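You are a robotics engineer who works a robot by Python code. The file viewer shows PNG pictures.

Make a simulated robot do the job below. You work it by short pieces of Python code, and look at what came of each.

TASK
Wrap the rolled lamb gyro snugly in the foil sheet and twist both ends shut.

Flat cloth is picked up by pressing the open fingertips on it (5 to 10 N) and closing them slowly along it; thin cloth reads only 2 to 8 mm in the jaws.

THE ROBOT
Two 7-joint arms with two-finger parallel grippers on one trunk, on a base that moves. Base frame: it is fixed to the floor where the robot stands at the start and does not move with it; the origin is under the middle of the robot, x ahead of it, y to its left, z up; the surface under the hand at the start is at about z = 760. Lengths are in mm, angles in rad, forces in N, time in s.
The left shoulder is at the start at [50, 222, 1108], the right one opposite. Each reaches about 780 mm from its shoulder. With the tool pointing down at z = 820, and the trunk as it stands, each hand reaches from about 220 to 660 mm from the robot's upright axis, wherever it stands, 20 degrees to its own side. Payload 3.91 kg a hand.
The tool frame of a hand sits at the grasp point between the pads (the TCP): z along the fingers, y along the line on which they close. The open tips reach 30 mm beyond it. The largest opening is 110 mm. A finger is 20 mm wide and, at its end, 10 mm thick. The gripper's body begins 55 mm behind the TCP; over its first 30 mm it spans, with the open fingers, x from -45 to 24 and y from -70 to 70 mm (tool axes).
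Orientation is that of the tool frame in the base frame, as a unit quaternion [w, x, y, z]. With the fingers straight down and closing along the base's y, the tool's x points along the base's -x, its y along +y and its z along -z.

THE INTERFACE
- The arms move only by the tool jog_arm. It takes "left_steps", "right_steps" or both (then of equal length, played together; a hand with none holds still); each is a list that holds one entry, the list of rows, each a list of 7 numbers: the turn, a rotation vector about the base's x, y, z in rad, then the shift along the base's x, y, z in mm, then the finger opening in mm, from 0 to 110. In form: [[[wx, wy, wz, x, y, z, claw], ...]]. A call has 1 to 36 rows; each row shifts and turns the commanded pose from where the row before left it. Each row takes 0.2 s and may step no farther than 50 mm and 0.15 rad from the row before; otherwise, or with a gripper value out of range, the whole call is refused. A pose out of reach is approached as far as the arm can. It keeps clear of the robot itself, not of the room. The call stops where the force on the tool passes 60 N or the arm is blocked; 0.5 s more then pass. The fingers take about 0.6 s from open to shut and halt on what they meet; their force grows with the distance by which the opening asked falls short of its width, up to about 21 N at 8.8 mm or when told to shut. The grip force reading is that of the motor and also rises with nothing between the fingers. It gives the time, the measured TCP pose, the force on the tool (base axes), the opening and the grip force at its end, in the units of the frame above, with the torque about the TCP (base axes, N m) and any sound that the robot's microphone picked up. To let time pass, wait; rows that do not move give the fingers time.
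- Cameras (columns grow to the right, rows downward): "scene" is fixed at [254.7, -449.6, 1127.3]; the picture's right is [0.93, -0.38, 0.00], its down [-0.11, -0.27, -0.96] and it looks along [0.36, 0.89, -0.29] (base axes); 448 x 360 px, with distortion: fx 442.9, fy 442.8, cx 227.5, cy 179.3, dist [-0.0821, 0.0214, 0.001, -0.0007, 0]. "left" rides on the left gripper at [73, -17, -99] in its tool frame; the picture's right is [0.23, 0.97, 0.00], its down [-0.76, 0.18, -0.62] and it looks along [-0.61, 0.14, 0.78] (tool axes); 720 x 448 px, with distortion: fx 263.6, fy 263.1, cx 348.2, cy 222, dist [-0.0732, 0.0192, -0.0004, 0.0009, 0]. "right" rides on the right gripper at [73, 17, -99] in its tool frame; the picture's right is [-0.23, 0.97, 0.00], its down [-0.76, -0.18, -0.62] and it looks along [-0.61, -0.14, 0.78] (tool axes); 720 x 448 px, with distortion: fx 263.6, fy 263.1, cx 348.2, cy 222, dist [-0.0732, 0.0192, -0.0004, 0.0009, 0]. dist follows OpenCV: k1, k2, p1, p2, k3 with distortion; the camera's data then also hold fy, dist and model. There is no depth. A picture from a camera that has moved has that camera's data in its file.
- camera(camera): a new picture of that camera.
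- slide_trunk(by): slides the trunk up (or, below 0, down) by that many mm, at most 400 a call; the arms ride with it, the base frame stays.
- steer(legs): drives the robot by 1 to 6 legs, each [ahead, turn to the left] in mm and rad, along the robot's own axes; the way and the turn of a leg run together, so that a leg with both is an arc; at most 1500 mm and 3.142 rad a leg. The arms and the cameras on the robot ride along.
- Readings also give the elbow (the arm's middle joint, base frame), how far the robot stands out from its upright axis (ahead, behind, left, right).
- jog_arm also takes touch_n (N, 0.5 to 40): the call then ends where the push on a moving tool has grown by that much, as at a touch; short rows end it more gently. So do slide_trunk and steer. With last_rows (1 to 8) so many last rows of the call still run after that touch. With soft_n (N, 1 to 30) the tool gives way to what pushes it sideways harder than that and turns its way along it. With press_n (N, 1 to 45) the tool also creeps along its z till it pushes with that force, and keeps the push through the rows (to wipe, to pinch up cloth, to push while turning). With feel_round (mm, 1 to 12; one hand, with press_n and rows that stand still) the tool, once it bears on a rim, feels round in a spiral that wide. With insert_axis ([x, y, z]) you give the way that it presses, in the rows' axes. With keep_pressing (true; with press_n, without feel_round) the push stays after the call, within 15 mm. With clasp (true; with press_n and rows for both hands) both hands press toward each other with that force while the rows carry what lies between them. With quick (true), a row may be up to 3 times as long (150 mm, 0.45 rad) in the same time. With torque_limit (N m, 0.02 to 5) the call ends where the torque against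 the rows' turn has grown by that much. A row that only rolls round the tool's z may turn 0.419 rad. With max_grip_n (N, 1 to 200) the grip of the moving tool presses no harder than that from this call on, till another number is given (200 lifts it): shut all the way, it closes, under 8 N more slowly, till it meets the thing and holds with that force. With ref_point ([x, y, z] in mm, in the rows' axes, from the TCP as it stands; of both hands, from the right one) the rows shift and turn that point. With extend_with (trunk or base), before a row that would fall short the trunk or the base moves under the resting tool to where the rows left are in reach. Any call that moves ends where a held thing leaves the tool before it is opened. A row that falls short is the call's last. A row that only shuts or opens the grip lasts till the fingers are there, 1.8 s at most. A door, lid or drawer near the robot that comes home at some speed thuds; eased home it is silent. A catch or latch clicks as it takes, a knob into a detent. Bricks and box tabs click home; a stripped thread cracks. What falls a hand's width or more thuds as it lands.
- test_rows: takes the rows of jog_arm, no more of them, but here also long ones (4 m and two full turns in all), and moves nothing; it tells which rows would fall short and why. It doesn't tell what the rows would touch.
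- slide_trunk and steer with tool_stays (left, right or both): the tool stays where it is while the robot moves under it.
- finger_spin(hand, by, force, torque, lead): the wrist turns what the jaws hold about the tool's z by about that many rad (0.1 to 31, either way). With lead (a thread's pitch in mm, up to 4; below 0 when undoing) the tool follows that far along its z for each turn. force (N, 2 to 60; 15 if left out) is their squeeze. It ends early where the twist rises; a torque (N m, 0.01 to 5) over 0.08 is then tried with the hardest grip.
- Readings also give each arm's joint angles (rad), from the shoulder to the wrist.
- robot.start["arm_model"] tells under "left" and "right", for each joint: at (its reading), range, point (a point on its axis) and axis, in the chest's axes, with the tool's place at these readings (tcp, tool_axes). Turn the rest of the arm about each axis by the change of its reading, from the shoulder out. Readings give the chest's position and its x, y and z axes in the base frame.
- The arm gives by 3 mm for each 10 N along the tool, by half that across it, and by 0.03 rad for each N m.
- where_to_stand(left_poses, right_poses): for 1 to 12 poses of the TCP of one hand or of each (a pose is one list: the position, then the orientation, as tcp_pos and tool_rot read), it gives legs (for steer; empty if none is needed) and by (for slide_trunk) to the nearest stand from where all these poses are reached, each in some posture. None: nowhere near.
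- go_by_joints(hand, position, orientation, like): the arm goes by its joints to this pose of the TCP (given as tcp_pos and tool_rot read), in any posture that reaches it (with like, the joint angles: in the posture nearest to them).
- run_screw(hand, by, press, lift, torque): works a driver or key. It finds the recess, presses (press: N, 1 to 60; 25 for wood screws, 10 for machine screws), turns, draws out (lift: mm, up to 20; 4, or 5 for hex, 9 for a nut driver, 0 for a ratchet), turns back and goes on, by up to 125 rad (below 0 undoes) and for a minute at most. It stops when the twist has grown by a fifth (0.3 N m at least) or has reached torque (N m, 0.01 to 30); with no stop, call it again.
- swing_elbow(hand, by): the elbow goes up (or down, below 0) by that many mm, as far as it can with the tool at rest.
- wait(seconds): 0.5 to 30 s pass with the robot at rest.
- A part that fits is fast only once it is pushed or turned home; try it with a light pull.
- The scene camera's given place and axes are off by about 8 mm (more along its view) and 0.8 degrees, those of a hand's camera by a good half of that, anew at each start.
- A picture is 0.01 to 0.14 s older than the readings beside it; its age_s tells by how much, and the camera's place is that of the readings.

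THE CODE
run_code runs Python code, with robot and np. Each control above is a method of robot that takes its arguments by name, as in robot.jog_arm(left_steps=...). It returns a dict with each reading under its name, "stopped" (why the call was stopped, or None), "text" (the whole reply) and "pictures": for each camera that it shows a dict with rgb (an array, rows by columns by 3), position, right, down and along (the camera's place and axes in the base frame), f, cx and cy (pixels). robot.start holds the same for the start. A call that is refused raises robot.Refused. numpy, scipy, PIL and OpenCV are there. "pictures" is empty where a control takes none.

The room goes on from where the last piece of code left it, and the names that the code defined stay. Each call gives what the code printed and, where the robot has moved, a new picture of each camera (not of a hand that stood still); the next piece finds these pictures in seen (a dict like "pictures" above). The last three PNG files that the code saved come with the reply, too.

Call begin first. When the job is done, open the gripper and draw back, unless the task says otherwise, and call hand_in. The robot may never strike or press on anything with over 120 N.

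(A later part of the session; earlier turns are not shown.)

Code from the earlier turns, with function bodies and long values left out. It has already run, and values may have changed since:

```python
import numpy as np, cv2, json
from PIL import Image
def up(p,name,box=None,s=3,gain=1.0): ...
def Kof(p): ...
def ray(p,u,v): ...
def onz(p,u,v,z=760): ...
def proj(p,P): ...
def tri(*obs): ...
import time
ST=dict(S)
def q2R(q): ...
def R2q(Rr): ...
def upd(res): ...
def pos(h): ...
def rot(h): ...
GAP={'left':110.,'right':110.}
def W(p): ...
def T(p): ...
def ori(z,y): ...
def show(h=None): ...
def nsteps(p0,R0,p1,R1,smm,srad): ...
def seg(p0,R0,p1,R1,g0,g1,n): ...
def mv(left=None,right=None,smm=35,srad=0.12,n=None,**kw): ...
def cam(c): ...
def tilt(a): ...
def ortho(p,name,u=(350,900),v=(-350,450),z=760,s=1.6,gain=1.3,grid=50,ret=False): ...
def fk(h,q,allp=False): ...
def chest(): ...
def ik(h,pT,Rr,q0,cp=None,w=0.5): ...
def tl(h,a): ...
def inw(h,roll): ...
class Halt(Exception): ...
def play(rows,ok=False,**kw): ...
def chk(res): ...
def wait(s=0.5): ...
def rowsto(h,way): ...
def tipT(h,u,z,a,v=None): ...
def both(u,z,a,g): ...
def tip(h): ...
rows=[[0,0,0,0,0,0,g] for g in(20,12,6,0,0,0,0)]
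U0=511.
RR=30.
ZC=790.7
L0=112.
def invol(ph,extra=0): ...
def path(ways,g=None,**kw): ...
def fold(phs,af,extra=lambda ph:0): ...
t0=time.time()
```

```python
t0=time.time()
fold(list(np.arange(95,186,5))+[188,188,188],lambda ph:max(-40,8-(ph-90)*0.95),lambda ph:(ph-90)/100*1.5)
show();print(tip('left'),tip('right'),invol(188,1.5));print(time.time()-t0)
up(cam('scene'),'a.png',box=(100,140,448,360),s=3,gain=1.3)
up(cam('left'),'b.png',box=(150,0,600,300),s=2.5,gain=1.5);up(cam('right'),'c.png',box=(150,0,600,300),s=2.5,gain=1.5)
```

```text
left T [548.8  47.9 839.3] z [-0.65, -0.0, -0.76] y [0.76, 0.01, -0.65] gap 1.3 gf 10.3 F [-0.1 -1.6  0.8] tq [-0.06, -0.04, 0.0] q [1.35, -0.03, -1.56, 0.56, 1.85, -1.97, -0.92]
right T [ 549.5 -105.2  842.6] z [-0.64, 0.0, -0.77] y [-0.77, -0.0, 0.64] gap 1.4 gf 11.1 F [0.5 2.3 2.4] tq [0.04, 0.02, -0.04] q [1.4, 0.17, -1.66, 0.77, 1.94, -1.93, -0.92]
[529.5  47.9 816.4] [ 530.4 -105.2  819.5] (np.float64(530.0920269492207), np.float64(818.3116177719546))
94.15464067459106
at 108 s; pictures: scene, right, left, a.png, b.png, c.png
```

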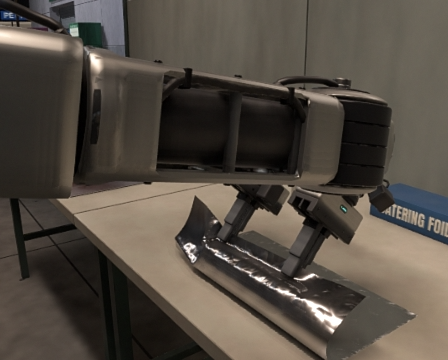

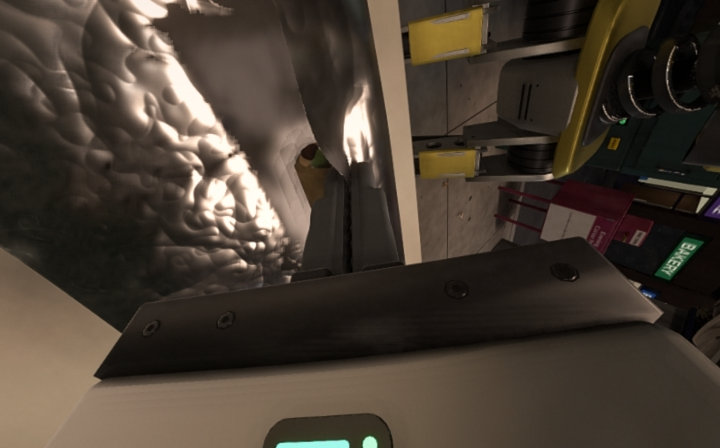

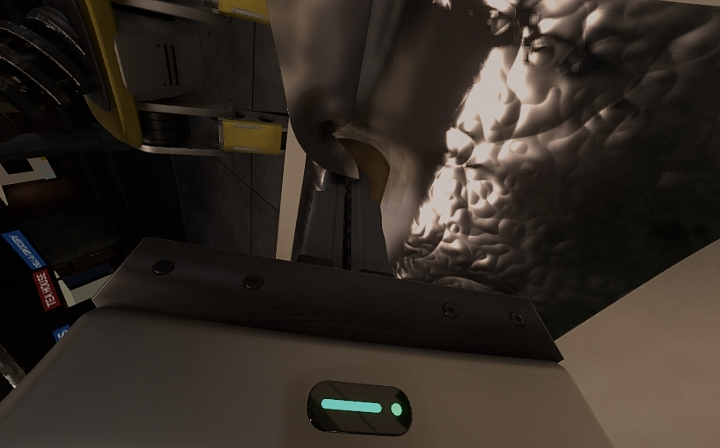

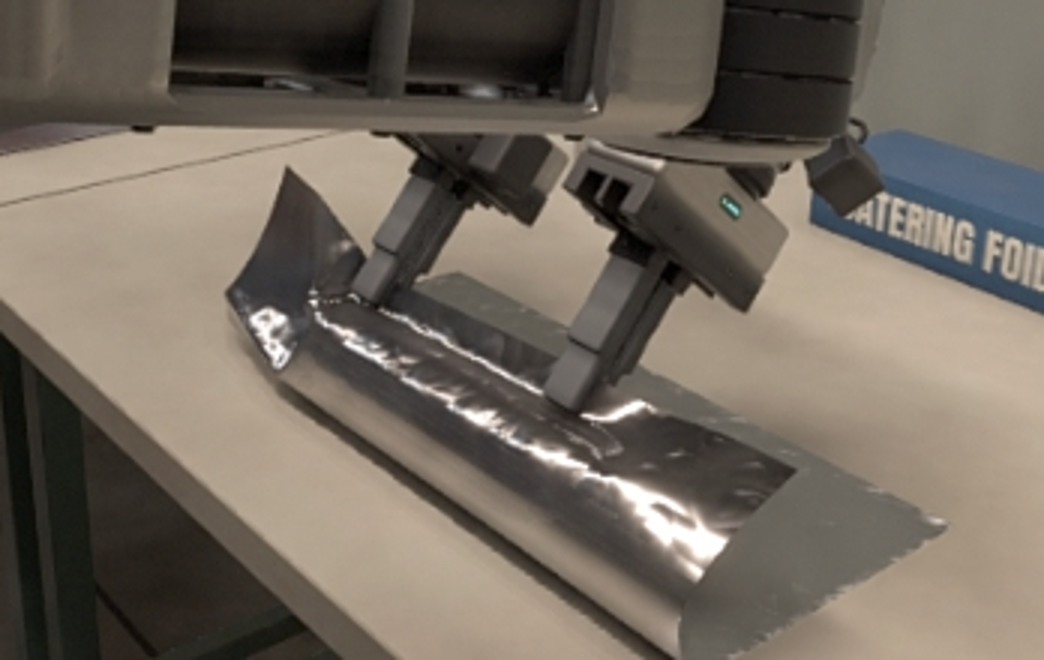

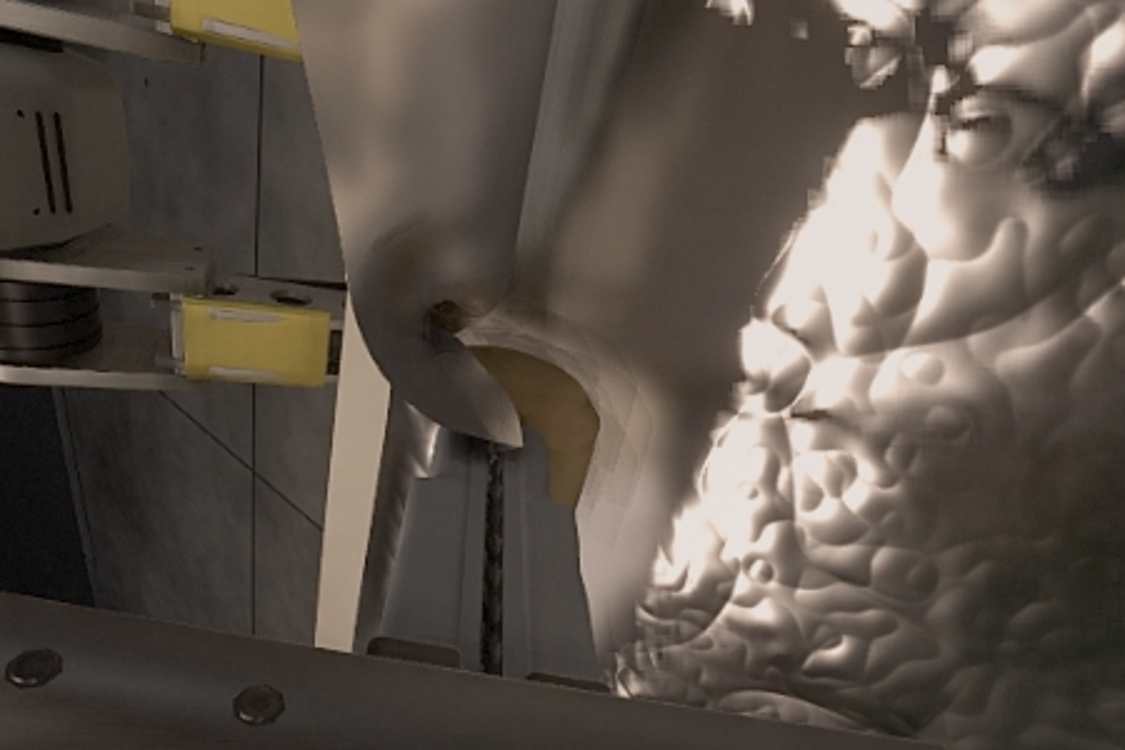

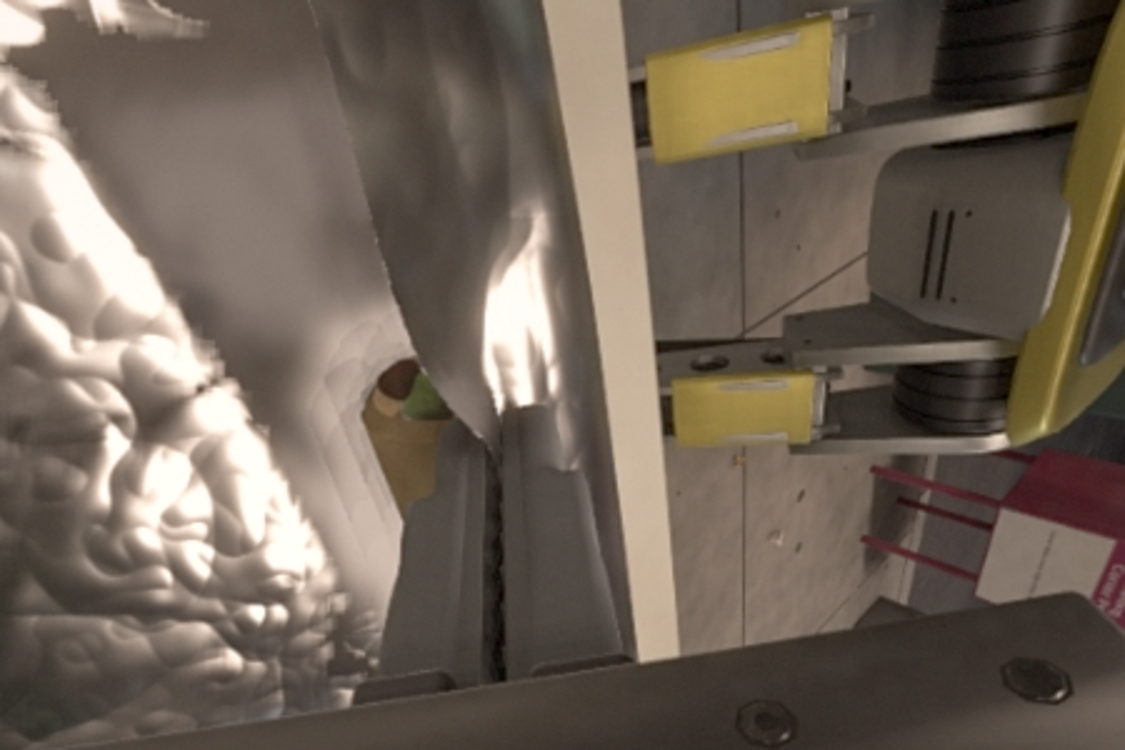

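```python
t0=time.time()
def onv(p,u,v,vv):
    o,d=ray(p,u,v);o=T(o);d=T(d);return o+d*(vv-o[1])/d[1]
PS=seen['scene']
for vv in(160,140,120): print(onv(PS,195.5,195.5,vv),onv(PS,175,238,vv))
print('right end',onv(PS,366,296,-219),onv(PS,333,334,-219),onv(PS,327,345,-219),onv(PS,416,315,-219))
fold([180,172,164,156,148,140,140,140],lambda ph:-40,lambda ph:1.5)
show();print(tip('left'),tip('right'),invol(140,1.5));print(time.time()-t0)
up(cam('scene'),'a.png',box=(100,140,448,360),s=3,gain=1.3)
```

```text
[550.2 160.  861.8] [503.6 160.  788.6]
[537.6 140.  869.9] [492.4 140.  798.9]
[525.1 120.  878. ] [481.3 120.  809.2]
right end [ 555.9 -219.   833.6] [ 497.9 -219.   804. ] [ 488.7 -219.   792.7] [ 689.5 -219.   751. ]
left T [542.6  48.6 861.9] z [-0.64, 0.0, -0.77] y [0.77, -0.0, -0.64] gap 1.3 gf 10.5 F [-0.7 -0.7 -0.9] tq [0.02, -0.05, 0.01] q [1.38, 0.03, -1.52, 0.7, 1.87, -1.99, -0.83]
right T [ 541.8 -103.   860.8] z [-0.64, -0.0, -0.77] y [-0.77, 0.01, 0.64] gap 1.3 gf 11.1 F [0.3 0.9 0.1] tq [0.05, -0.03, -0.05] q [1.42, 0.21, -1.64, 0.87, 1.96, -1.95, -0.85]
[523.3  48.6 838.9] [ 522.6 -103.1  837.8] (np.float64(522.5084254574709), np.float64(839.5189342367636))
47.39581751823425
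at 110 s; pictures: scene, right, left, a.png
```

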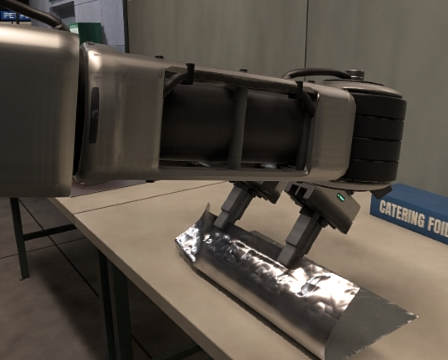

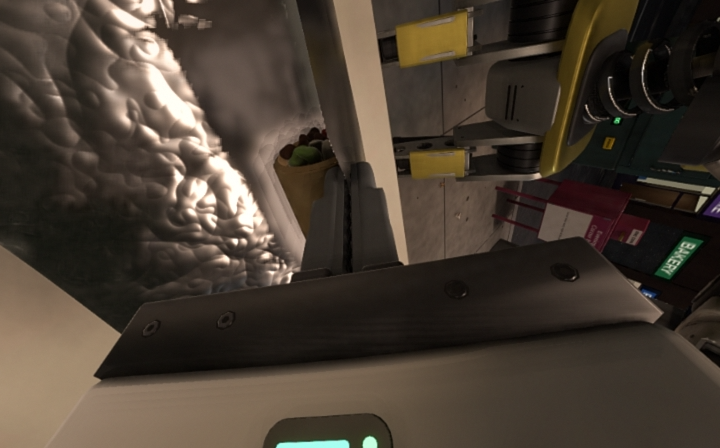

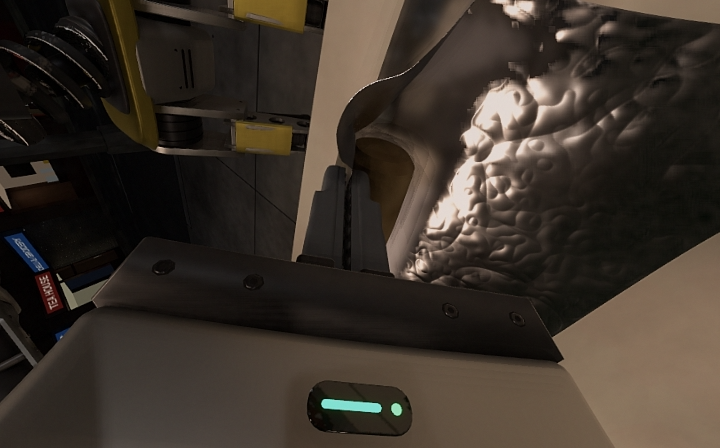

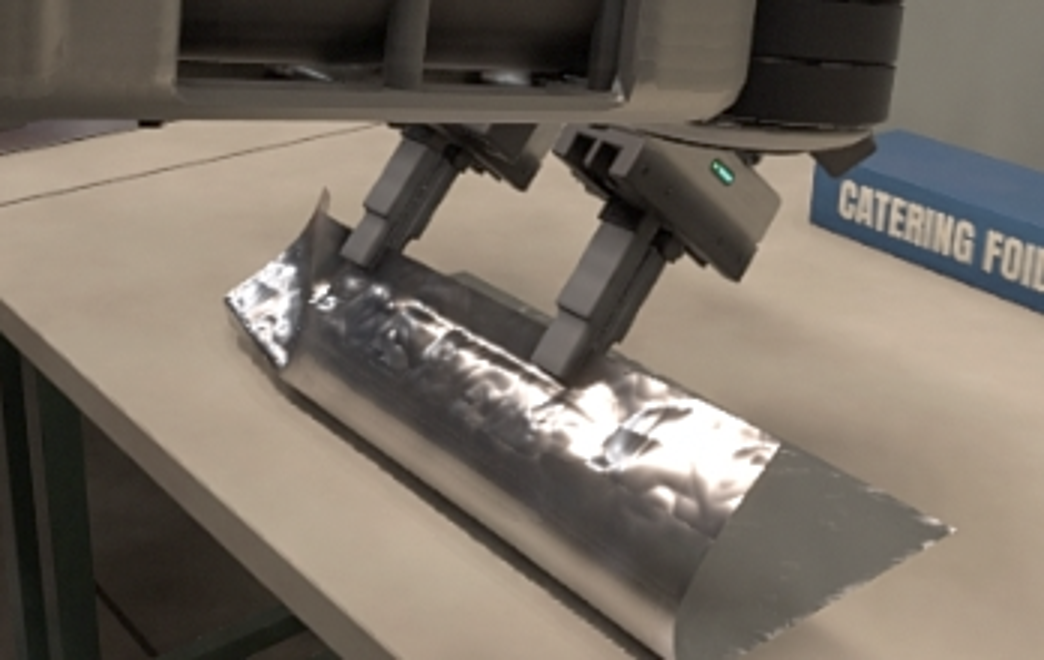

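```python
t0=time.time()
play({'left':[[0,0,0,0,0,0,g] for g in(5,10,12,12)]})
p=T(pos('left'));zt=T(rot('left').apply([0,0,1]))
mv(left=(p-zt*35,None,12),smm=8)
mv(left=([560,150,930],tl('left',-20),60),smm=25)
RV=ori([0,-0.72,-0.7],[1,0,0])
mv(left=([520,230,880],RV,110),smm=25);wait()
show();print(time.time()-t0)
up(cam('scene'),'a.png',box=(100,140,448,360),s=3,gain=1.3)
up(cam('left'),'b.png',box=(100,0,620,300),s=2.5,gain=1.5)
```

```text
left T [519.1 225.9 877.2] z [-0.0, -0.71, -0.7] y [1.0, -0.0, -0.0] gap 109.9 gf 0.0 F [0.7 0.4 0.1] tq [-0.03, 0.01, -0.02] q [1.27, 1.16, -1.54, 1.68, 2.22, -1.04, -1.36]
right T [ 541.9 -103.1  860.9] z [-0.64, -0.0, -0.77] y [-0.77, 0.01, 0.64] gap 1.3 gf 10.5 F [-0.6 -0.7  0.1] tq [0.0, -0.01, 0.0] q [1.37, 0.19, -1.6, 0.83, 1.9, -1.94, -0.87]
65.2791953086853
at 118 s; pictures: scene, left, a.png, b.png
```

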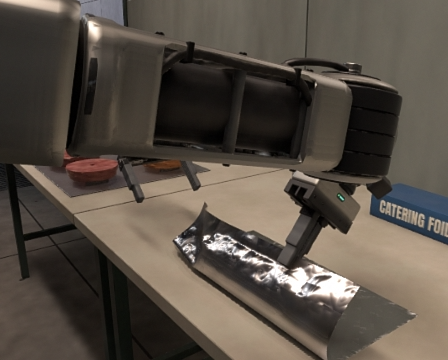

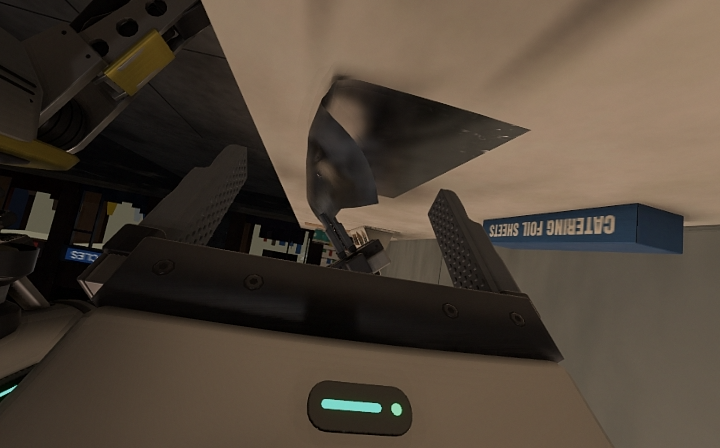

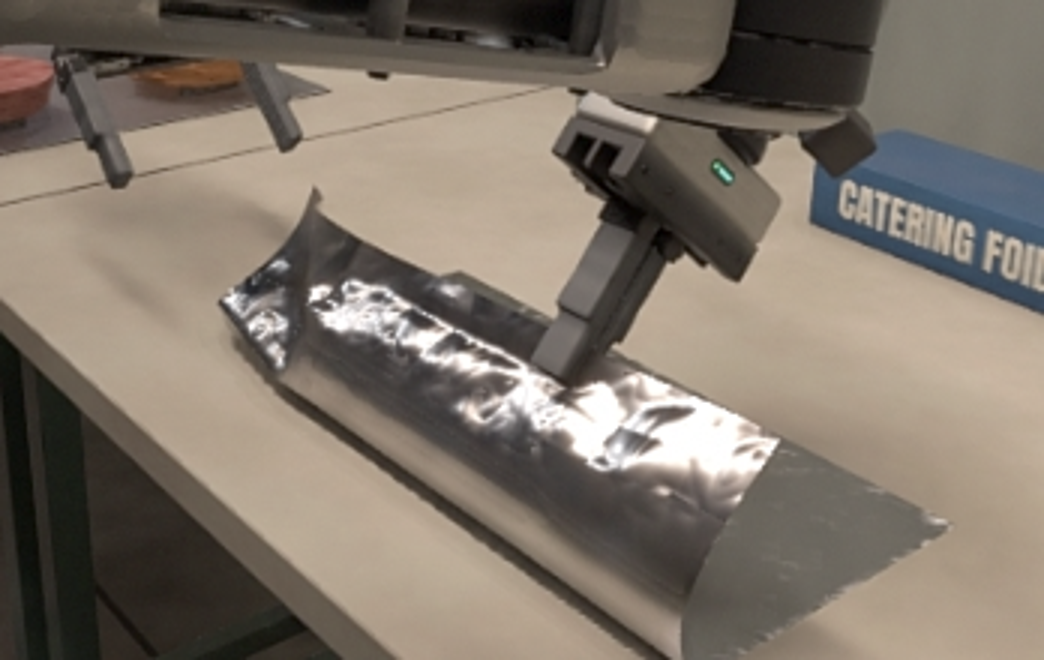

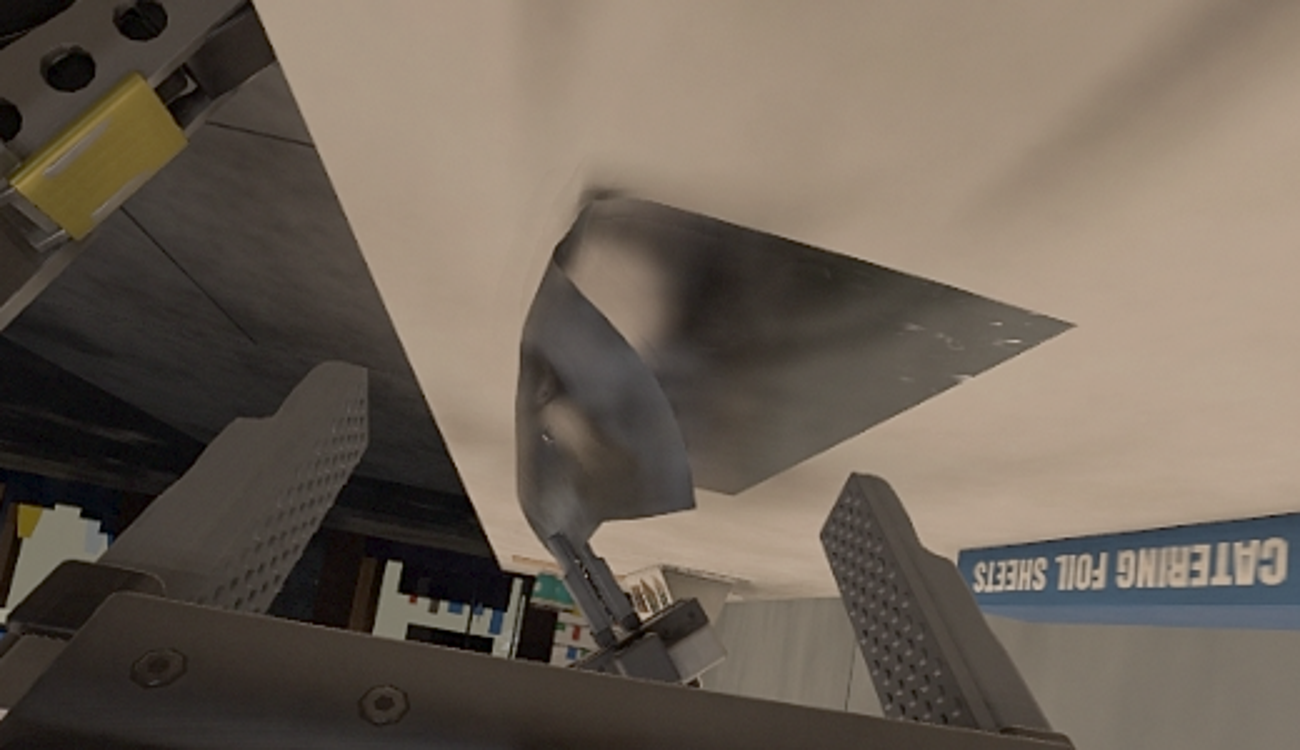

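```python
PL=cam('left');PS=cam('scene')
def triT(*o):
    X,e=tri(*o);return T(X),e
print('corner',triT((PL,100+695/2.5,507/2.5),(PS,100+316/3,140+187/3)))
print('bulge',triT((PL,100+553/2.5,262/2.5),(PS,100+218/3,140+302/3)))
print('far left',T(onz(PL,100+1075/2.5,325/2.5)),'bottom',T(onz(PL,100+600/2.5,193/2.5)))
PLa=PL
mv(left=([500,130,960],ori([0.1,-0.1,-1],[1,0,0]),110),smm=25);wait()
PL=cam('left')
up(PL,'b.png',box=(100,0,620,300),s=2.5,gain=1.5)
ortho(PL,'a.png',u=(400,720),v=(-100,220),z=820,s=3,grid=20,gain=1.5)
```

```text
corner (array([555.8, 136.6, 853.2]), [0.8, 0.8])
bulge (array([494.6, 153.4, 788. ]), [0.3, 0.3])
far left [684.3 151.7 760. ] bottom [504.7 152.7 760. ]
at 121 s; pictures: scene, left, b.png, a.png
```

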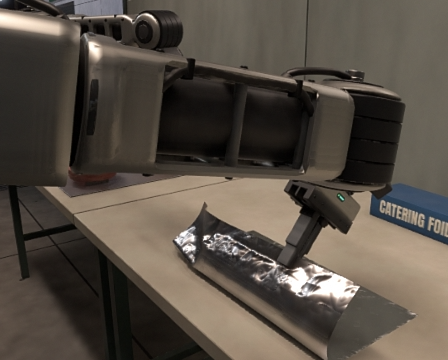

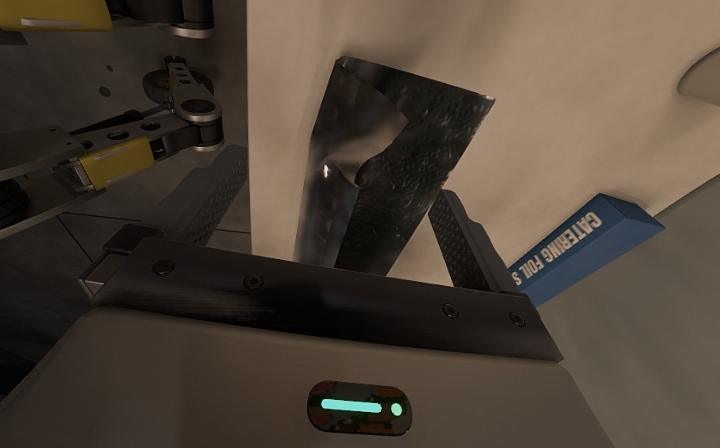

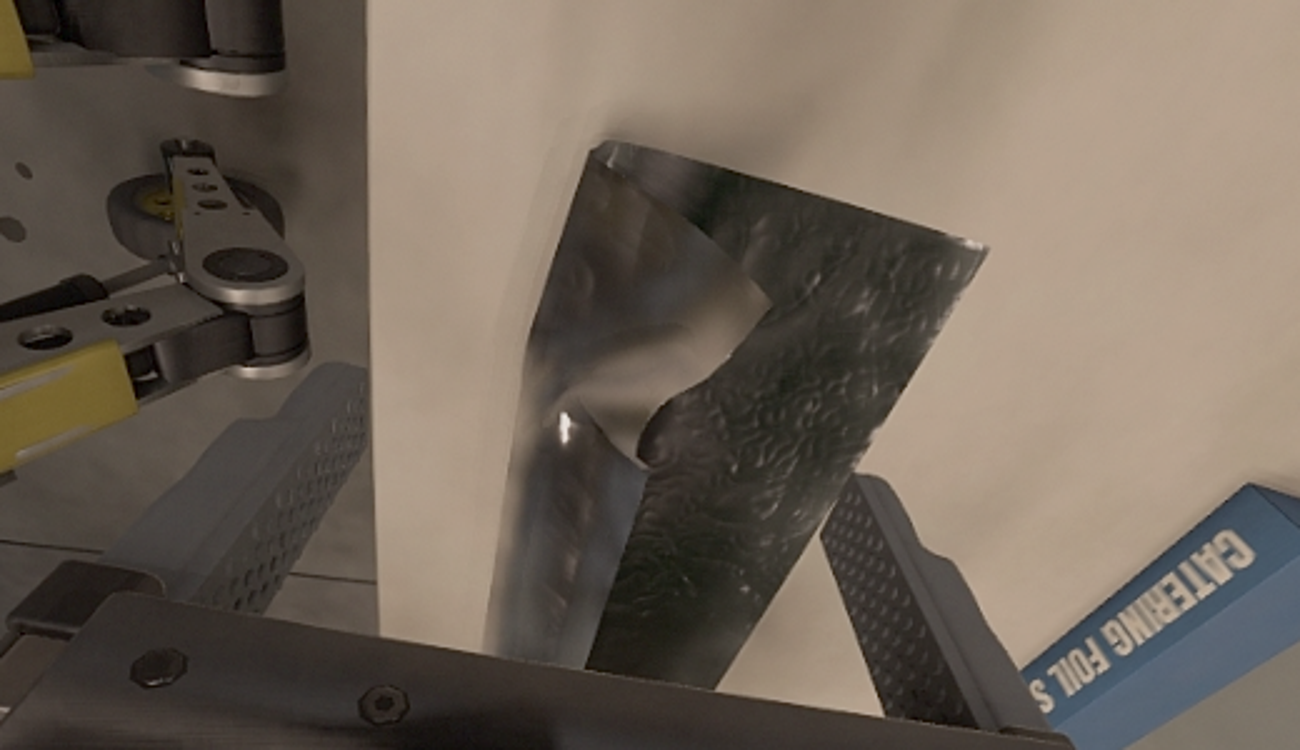

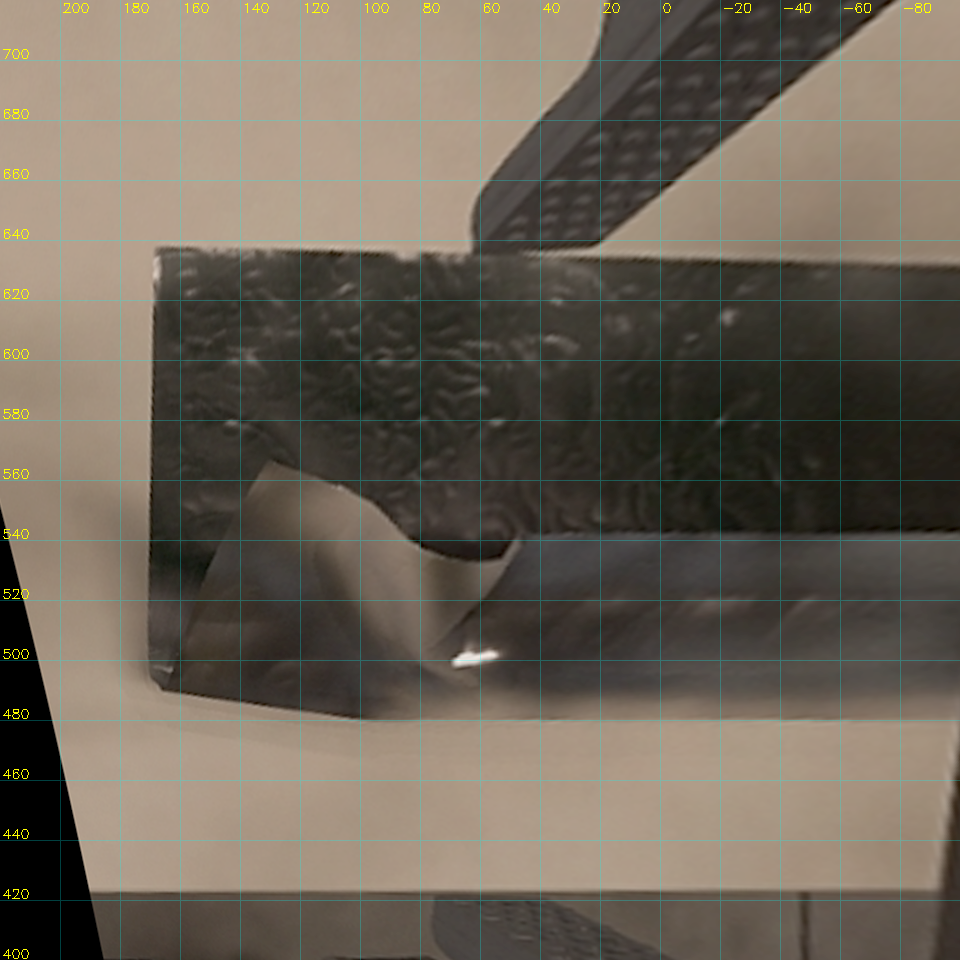

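```python
t0=time.time()
tt=np.array([0.64,0,0.77]);nn=np.array([-0.77,0,0.64]);be=np.radians(20)
zt=np.array([0,-np.cos(be),0])-np.sin(be)*tt
RC=ori(zt,-nn);print(np.round(T(RC.apply([1,0,0])),2))
G=np.array([524,117,842.])+10*tt-10*nn
q,e=ik('left',G-30*zt,RC,np.array(ST['left_joint angles']));print(np.round(q,2),e)
mv(left=([545,240,920],ori([-0.1,-0.7,-0.7],[0.9,0.1,-0.3]),50),smm=25)
mv(left=(G-80*zt,RC,50),smm=15);wait();show('left');print(tip('left'),time.time()-t0)
PL=cam('left')
def mark(p,pts,name,box=(100,0,620,300),s=2.5,gain=1.5):
    im=(255*(p['rgb']/255.)**(1/gain)).astype(np.uint8)[box[1]:box[3],box[0]:box[2]]
    im=cv2.resize(im,None,fx=s,fy=s,interpolation=cv2.INTER_CUBIC)
    for i,P in enumerate(pts):
        uv=(proj(p,W(P))[0]-np.array(box[:2])+0.5)*s
        cv2.circle(im,(int(uv[0]),int(uv[1])),4,(0,255,0),1);cv2.putText(im,str(i),(int(uv[0])+5,int(uv[1])),0,0.5,(0,255,0),1)
    Image.fromarray(im).save(name)
mark(PL,[G,[555.8,136.6,853.2],[494.6,153.4,788]],'b.png')
up(cam('scene'),'a.png',box=(100,140,448,360),s=3,gain=1.3)
```

```text
[-0.6  0.3 -0.7]
[ 0.9  0.8 -1.2  1.2  2.5 -1.3 -1.1] 0.003021284461591277
left T [556.1 192.5 863.1] z [-0.22, -0.94, -0.27] y [0.77, 0.0, -0.64] gap 50.2 gf 0.1 F [ 0.6 -0.4 -0.3] tq [0.01, 0.03, 0.01] q [1.03, 0.8, -1.31, 1.08, 2.63, -1.46, -1.13]
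[549.5 164.4 855.1] 43.97632622718811
at 125 s; pictures: scene, left, b.png, a.png
```

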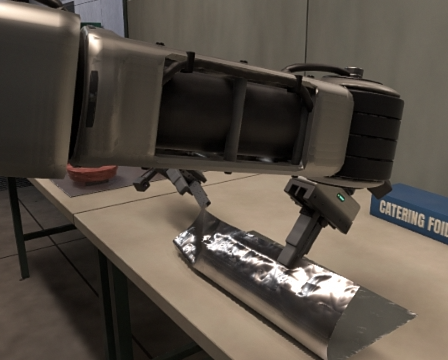

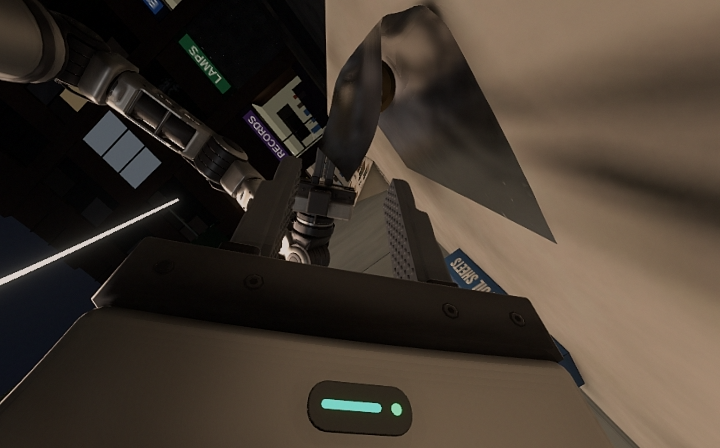

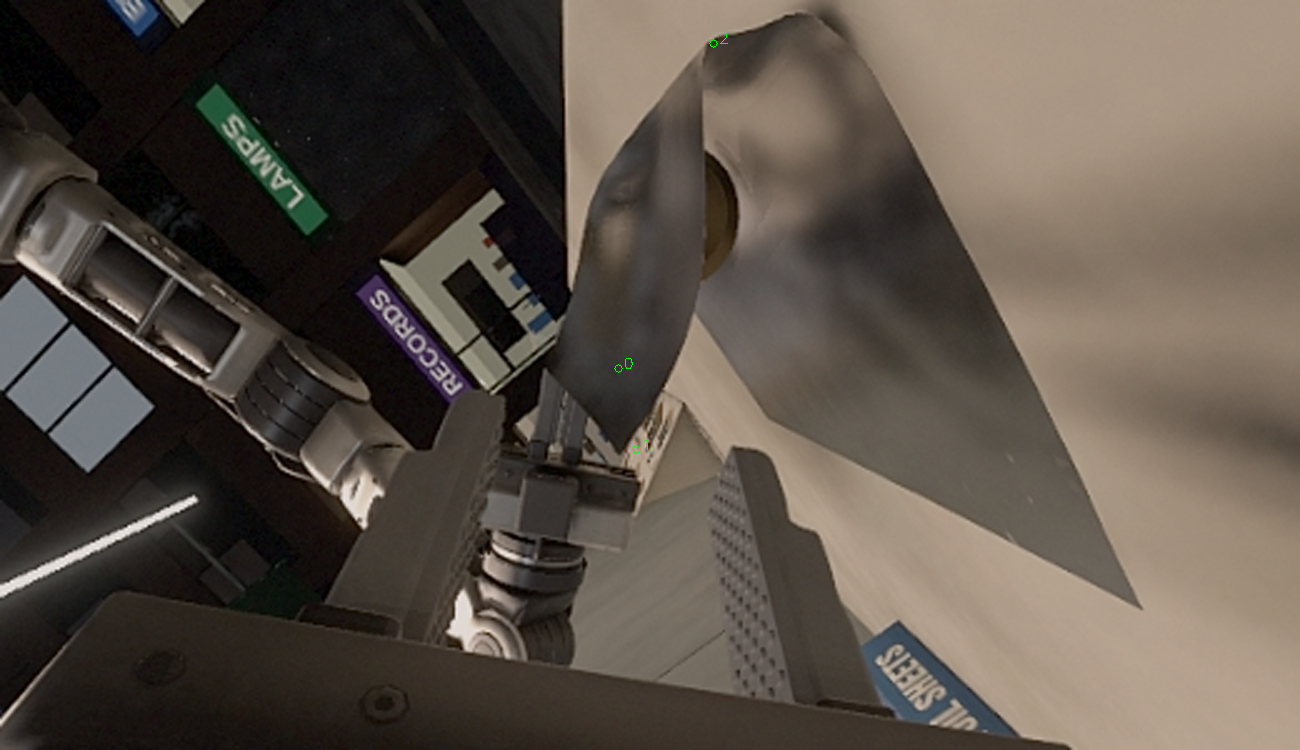

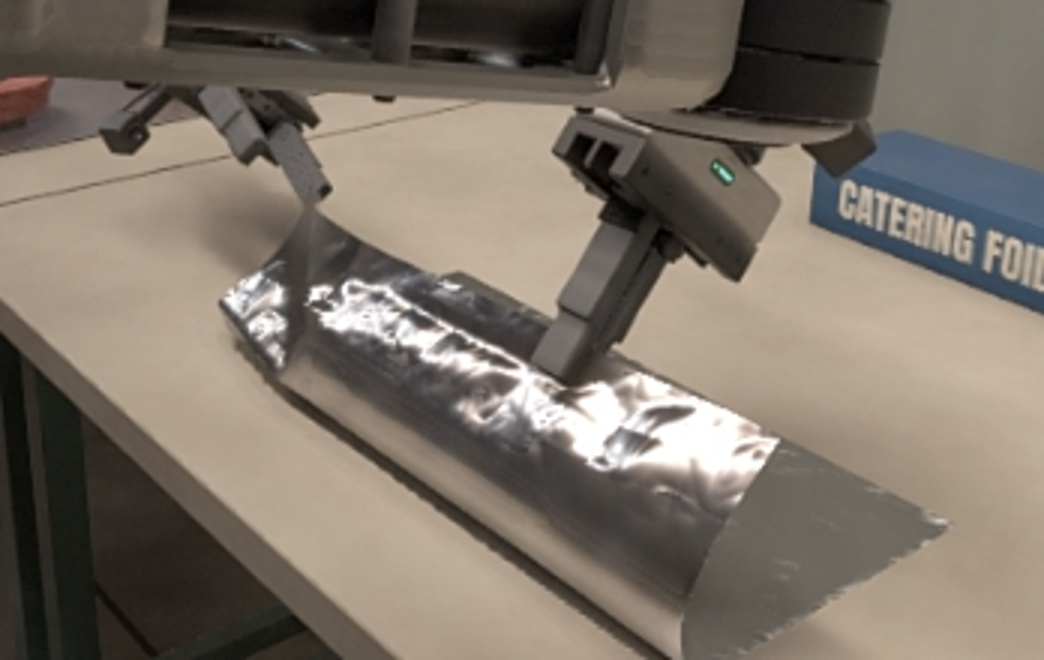

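```python
t0=time.time()
mv(left=(G-30*zt,RC,50),smm=10)
play({'left':[[0,0,0,0,0,0,g] for g in(35,22,12,5,0,0,0)]},max_grip_n=8)
show('left');print(tip('left'))
mark(cam('left'),[G],'b.png')
G2=np.array([526,132,843.])
mv(left=(G2-30*zt,RC,0),smm=2,touch_n=2.5,ok=True);r=wait();print(r['left_mean force'],r['right_mean force'])
show();print(tip('left'),time.time()-t0)
up(cam('scene'),'a.png',box=(100,140,448,360),s=3,gain=1.3)
mark(cam('left'),[G2],'c.png')
```

```text
left T [545.6 144.3 850.8] z [-0.22, -0.94, -0.26] y [0.77, -0.0, -0.64] gap 1.8 gf 8.6 F [ 0.1  0.5 -0.6] tq [-0.02, 0.01, -0.02] q [0.93, 0.75, -1.2, 1.18, 2.53, -1.35, -1.05]
[539.1 116.1 843. ]
stopped: stopped in row 11 (left hand): the force on the tool changed by as much as was asked; the commanded pose now lies on the row's line, as far along as the tool got
[0.26, -1.17, 0.03] [-0.51, 0.99, -0.03]
left T [533.2 158.2 850.8] z [-0.22, -0.94, -0.26] y [0.77, -0.0, -0.63] gap 1.8 gf 9.2 F [-0.4 -1.9  0.2] tq [-0.03, 0.0, -0.01] q [0.9, 0.81, -1.18, 1.24, 2.53, -1.35, -1.07]
right T [ 540.8 -104.2  861.5] z [-0.64, -0.0, -0.77] y [-0.77, 0.01, 0.64] gap 1.3 gf 10.8 F [-0.2  1.5 -0.6] tq [0.08, -0.02, -0.03] q [1.38, 0.2, -1.6, 0.84, 1.91, -1.95, -0.86]
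[526.7 130.  842.9] 78.87096071243286
at 133 s; pictures: scene, left, b.png, a.png, c.png
```

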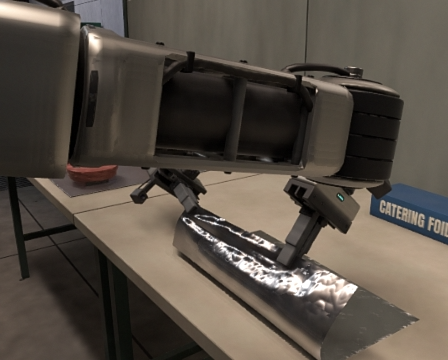

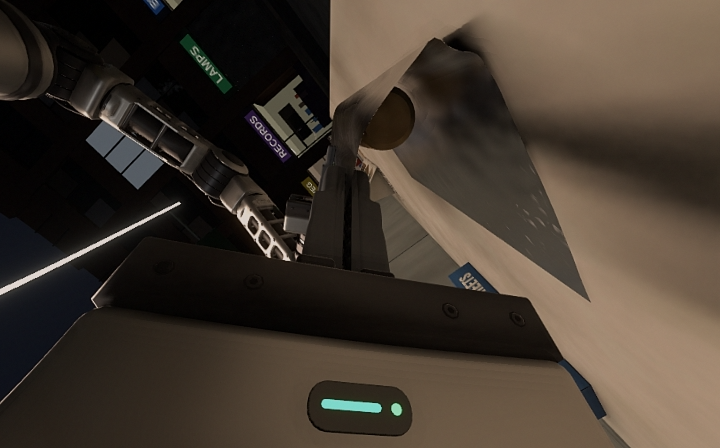

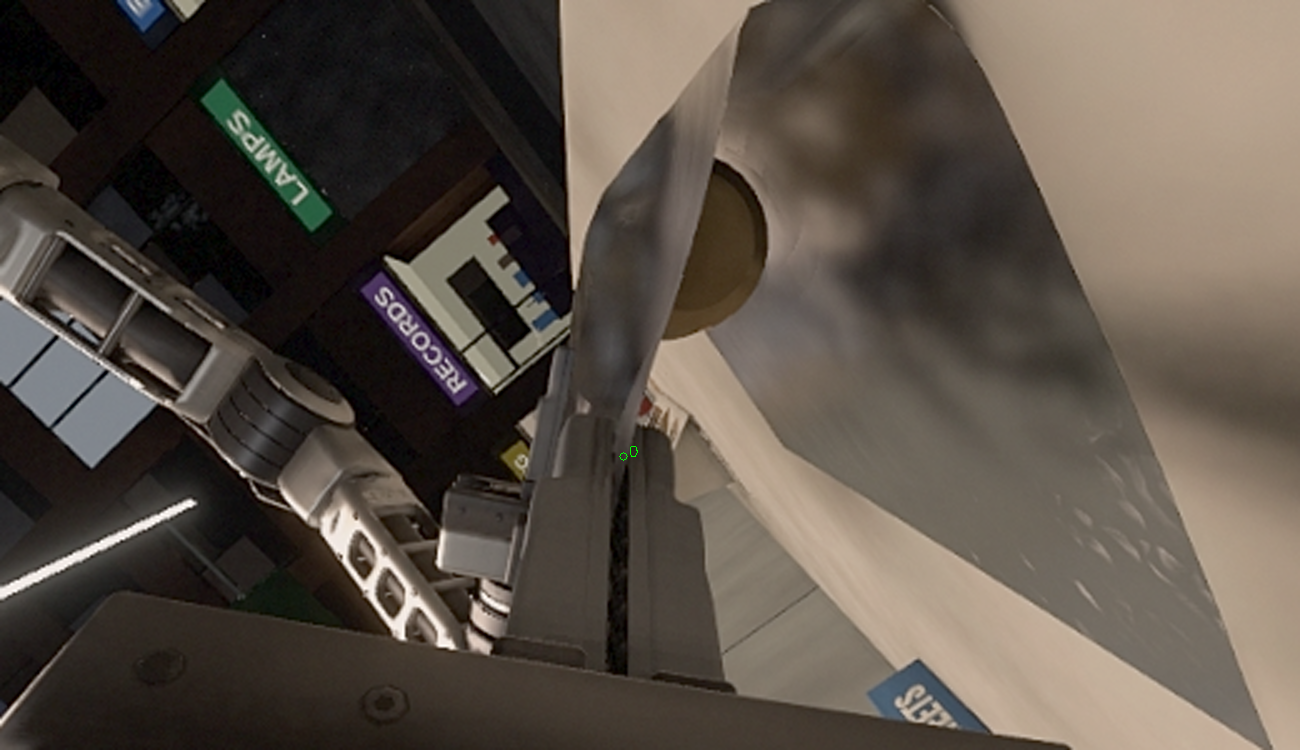

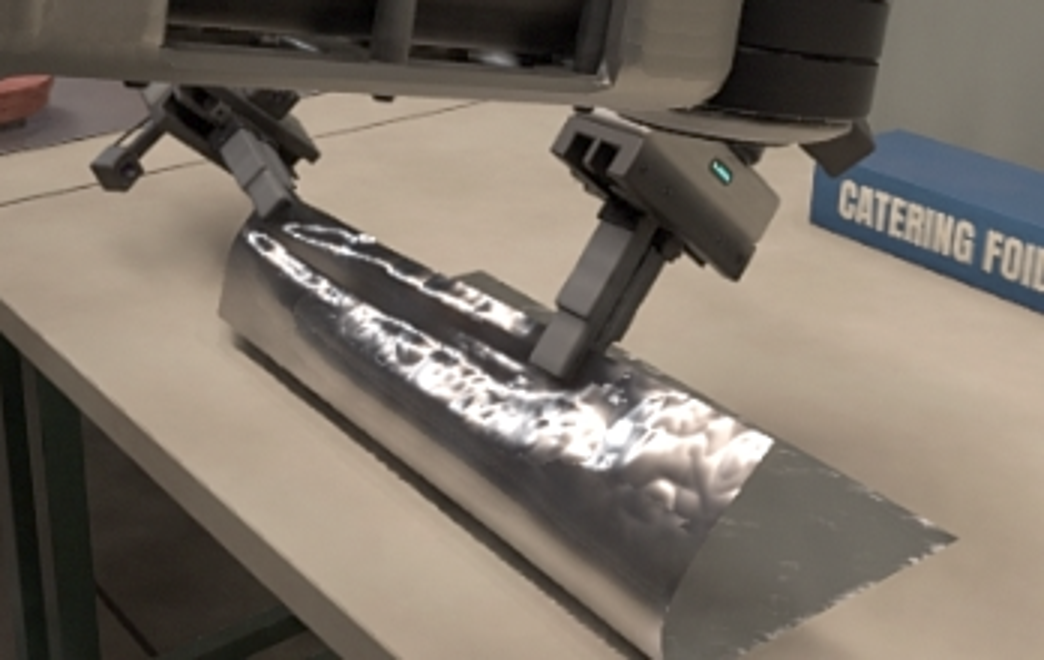

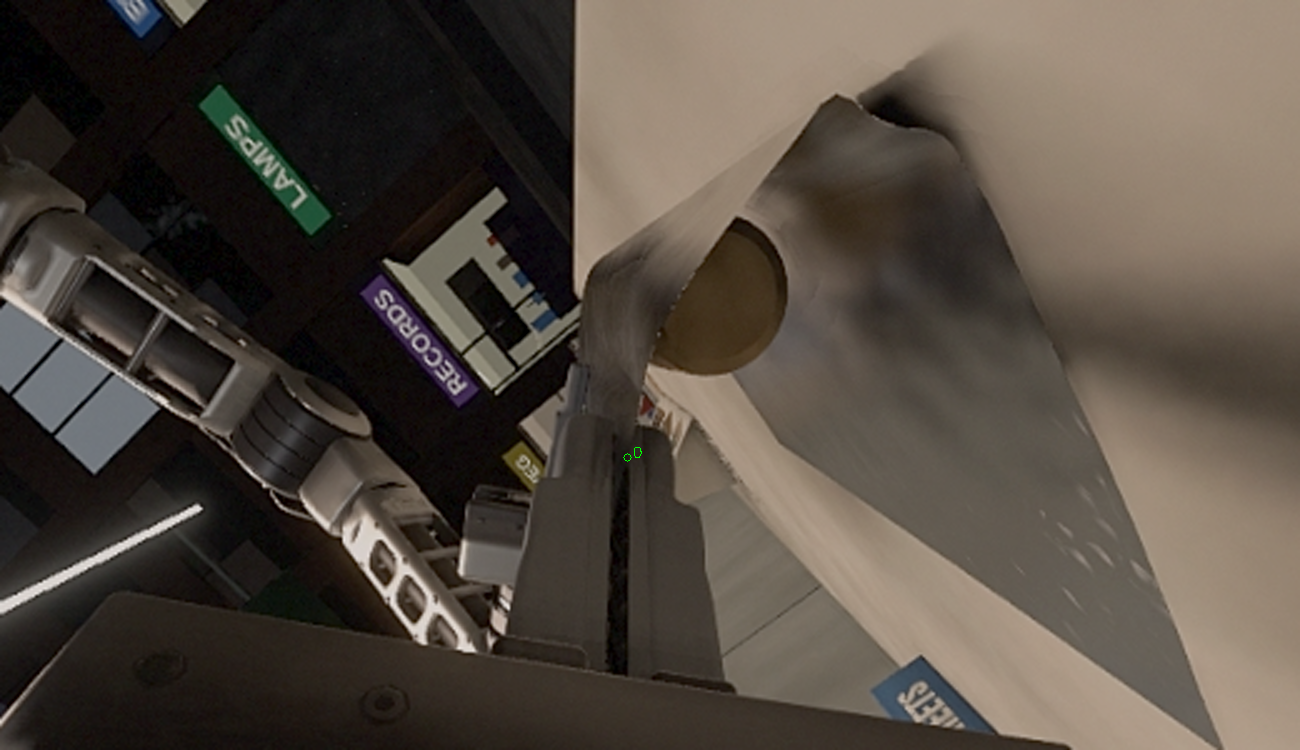

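```python
t0=time.time()
rows=[[0,0,0,0,0,0,g] for g in(5,10,16,16)]
play({'left':rows,'right':rows})
zl=T(rot('left').apply([0,0,1]));zr=T(rot('right').apply([0,0,1]))
mv(left=(T(pos('left'))-zl*55,None,16),right=(T(pos('right'))-zr*40,None,16),smm=10)
mv(left=([560,230,900],None,60),right=([570,-160,930],None,60),smm=20)
mv(left=([520,200,910],ori([0,-0.3,-1],[1,0,0]),110),right=([520,-250,910],ori([0,0.3,-1],[-1,0,0]),110),smm=25);wait()
show();print(time.time()-t0)
up(cam('scene'),'a.png',box=(100,140,448,360),s=3,gain=1.3)
PL=cam('left');PR=cam('right')
up(PL,'b.png',box=(100,0,620,300),s=2.5,gain=1.5);up(PR,'c.png',box=(100,0,620,300),s=2.5,gain=1.5)
```

```text
left T [519.  201.2 910.6] z [-0.0, -0.28, -0.96] y [1.0, -0.0, -0.0] gap 109.6 gf 0.1 F [ 0.3 -0.1  0.2] tq [0.01, -0.02, -0.02] q [1.37, 0.98, -1.36, 1.85, 1.67, -1.43, -0.72]
right T [ 520.7 -247.4  909.2] z [-0.0, 0.29, -0.96] y [-1.0, -0.0, 0.0] gap 109.4 gf 0.0 F [0.4 0.3 1.3] tq [-0.01, -0.04, 0.0] q [1.77, 1.08, -1.88, 1.81, 1.87, -1.24, -0.91]
39.939653635025024
at 141 s; pictures: scene, right, left, a.png, b.png, c.png
```

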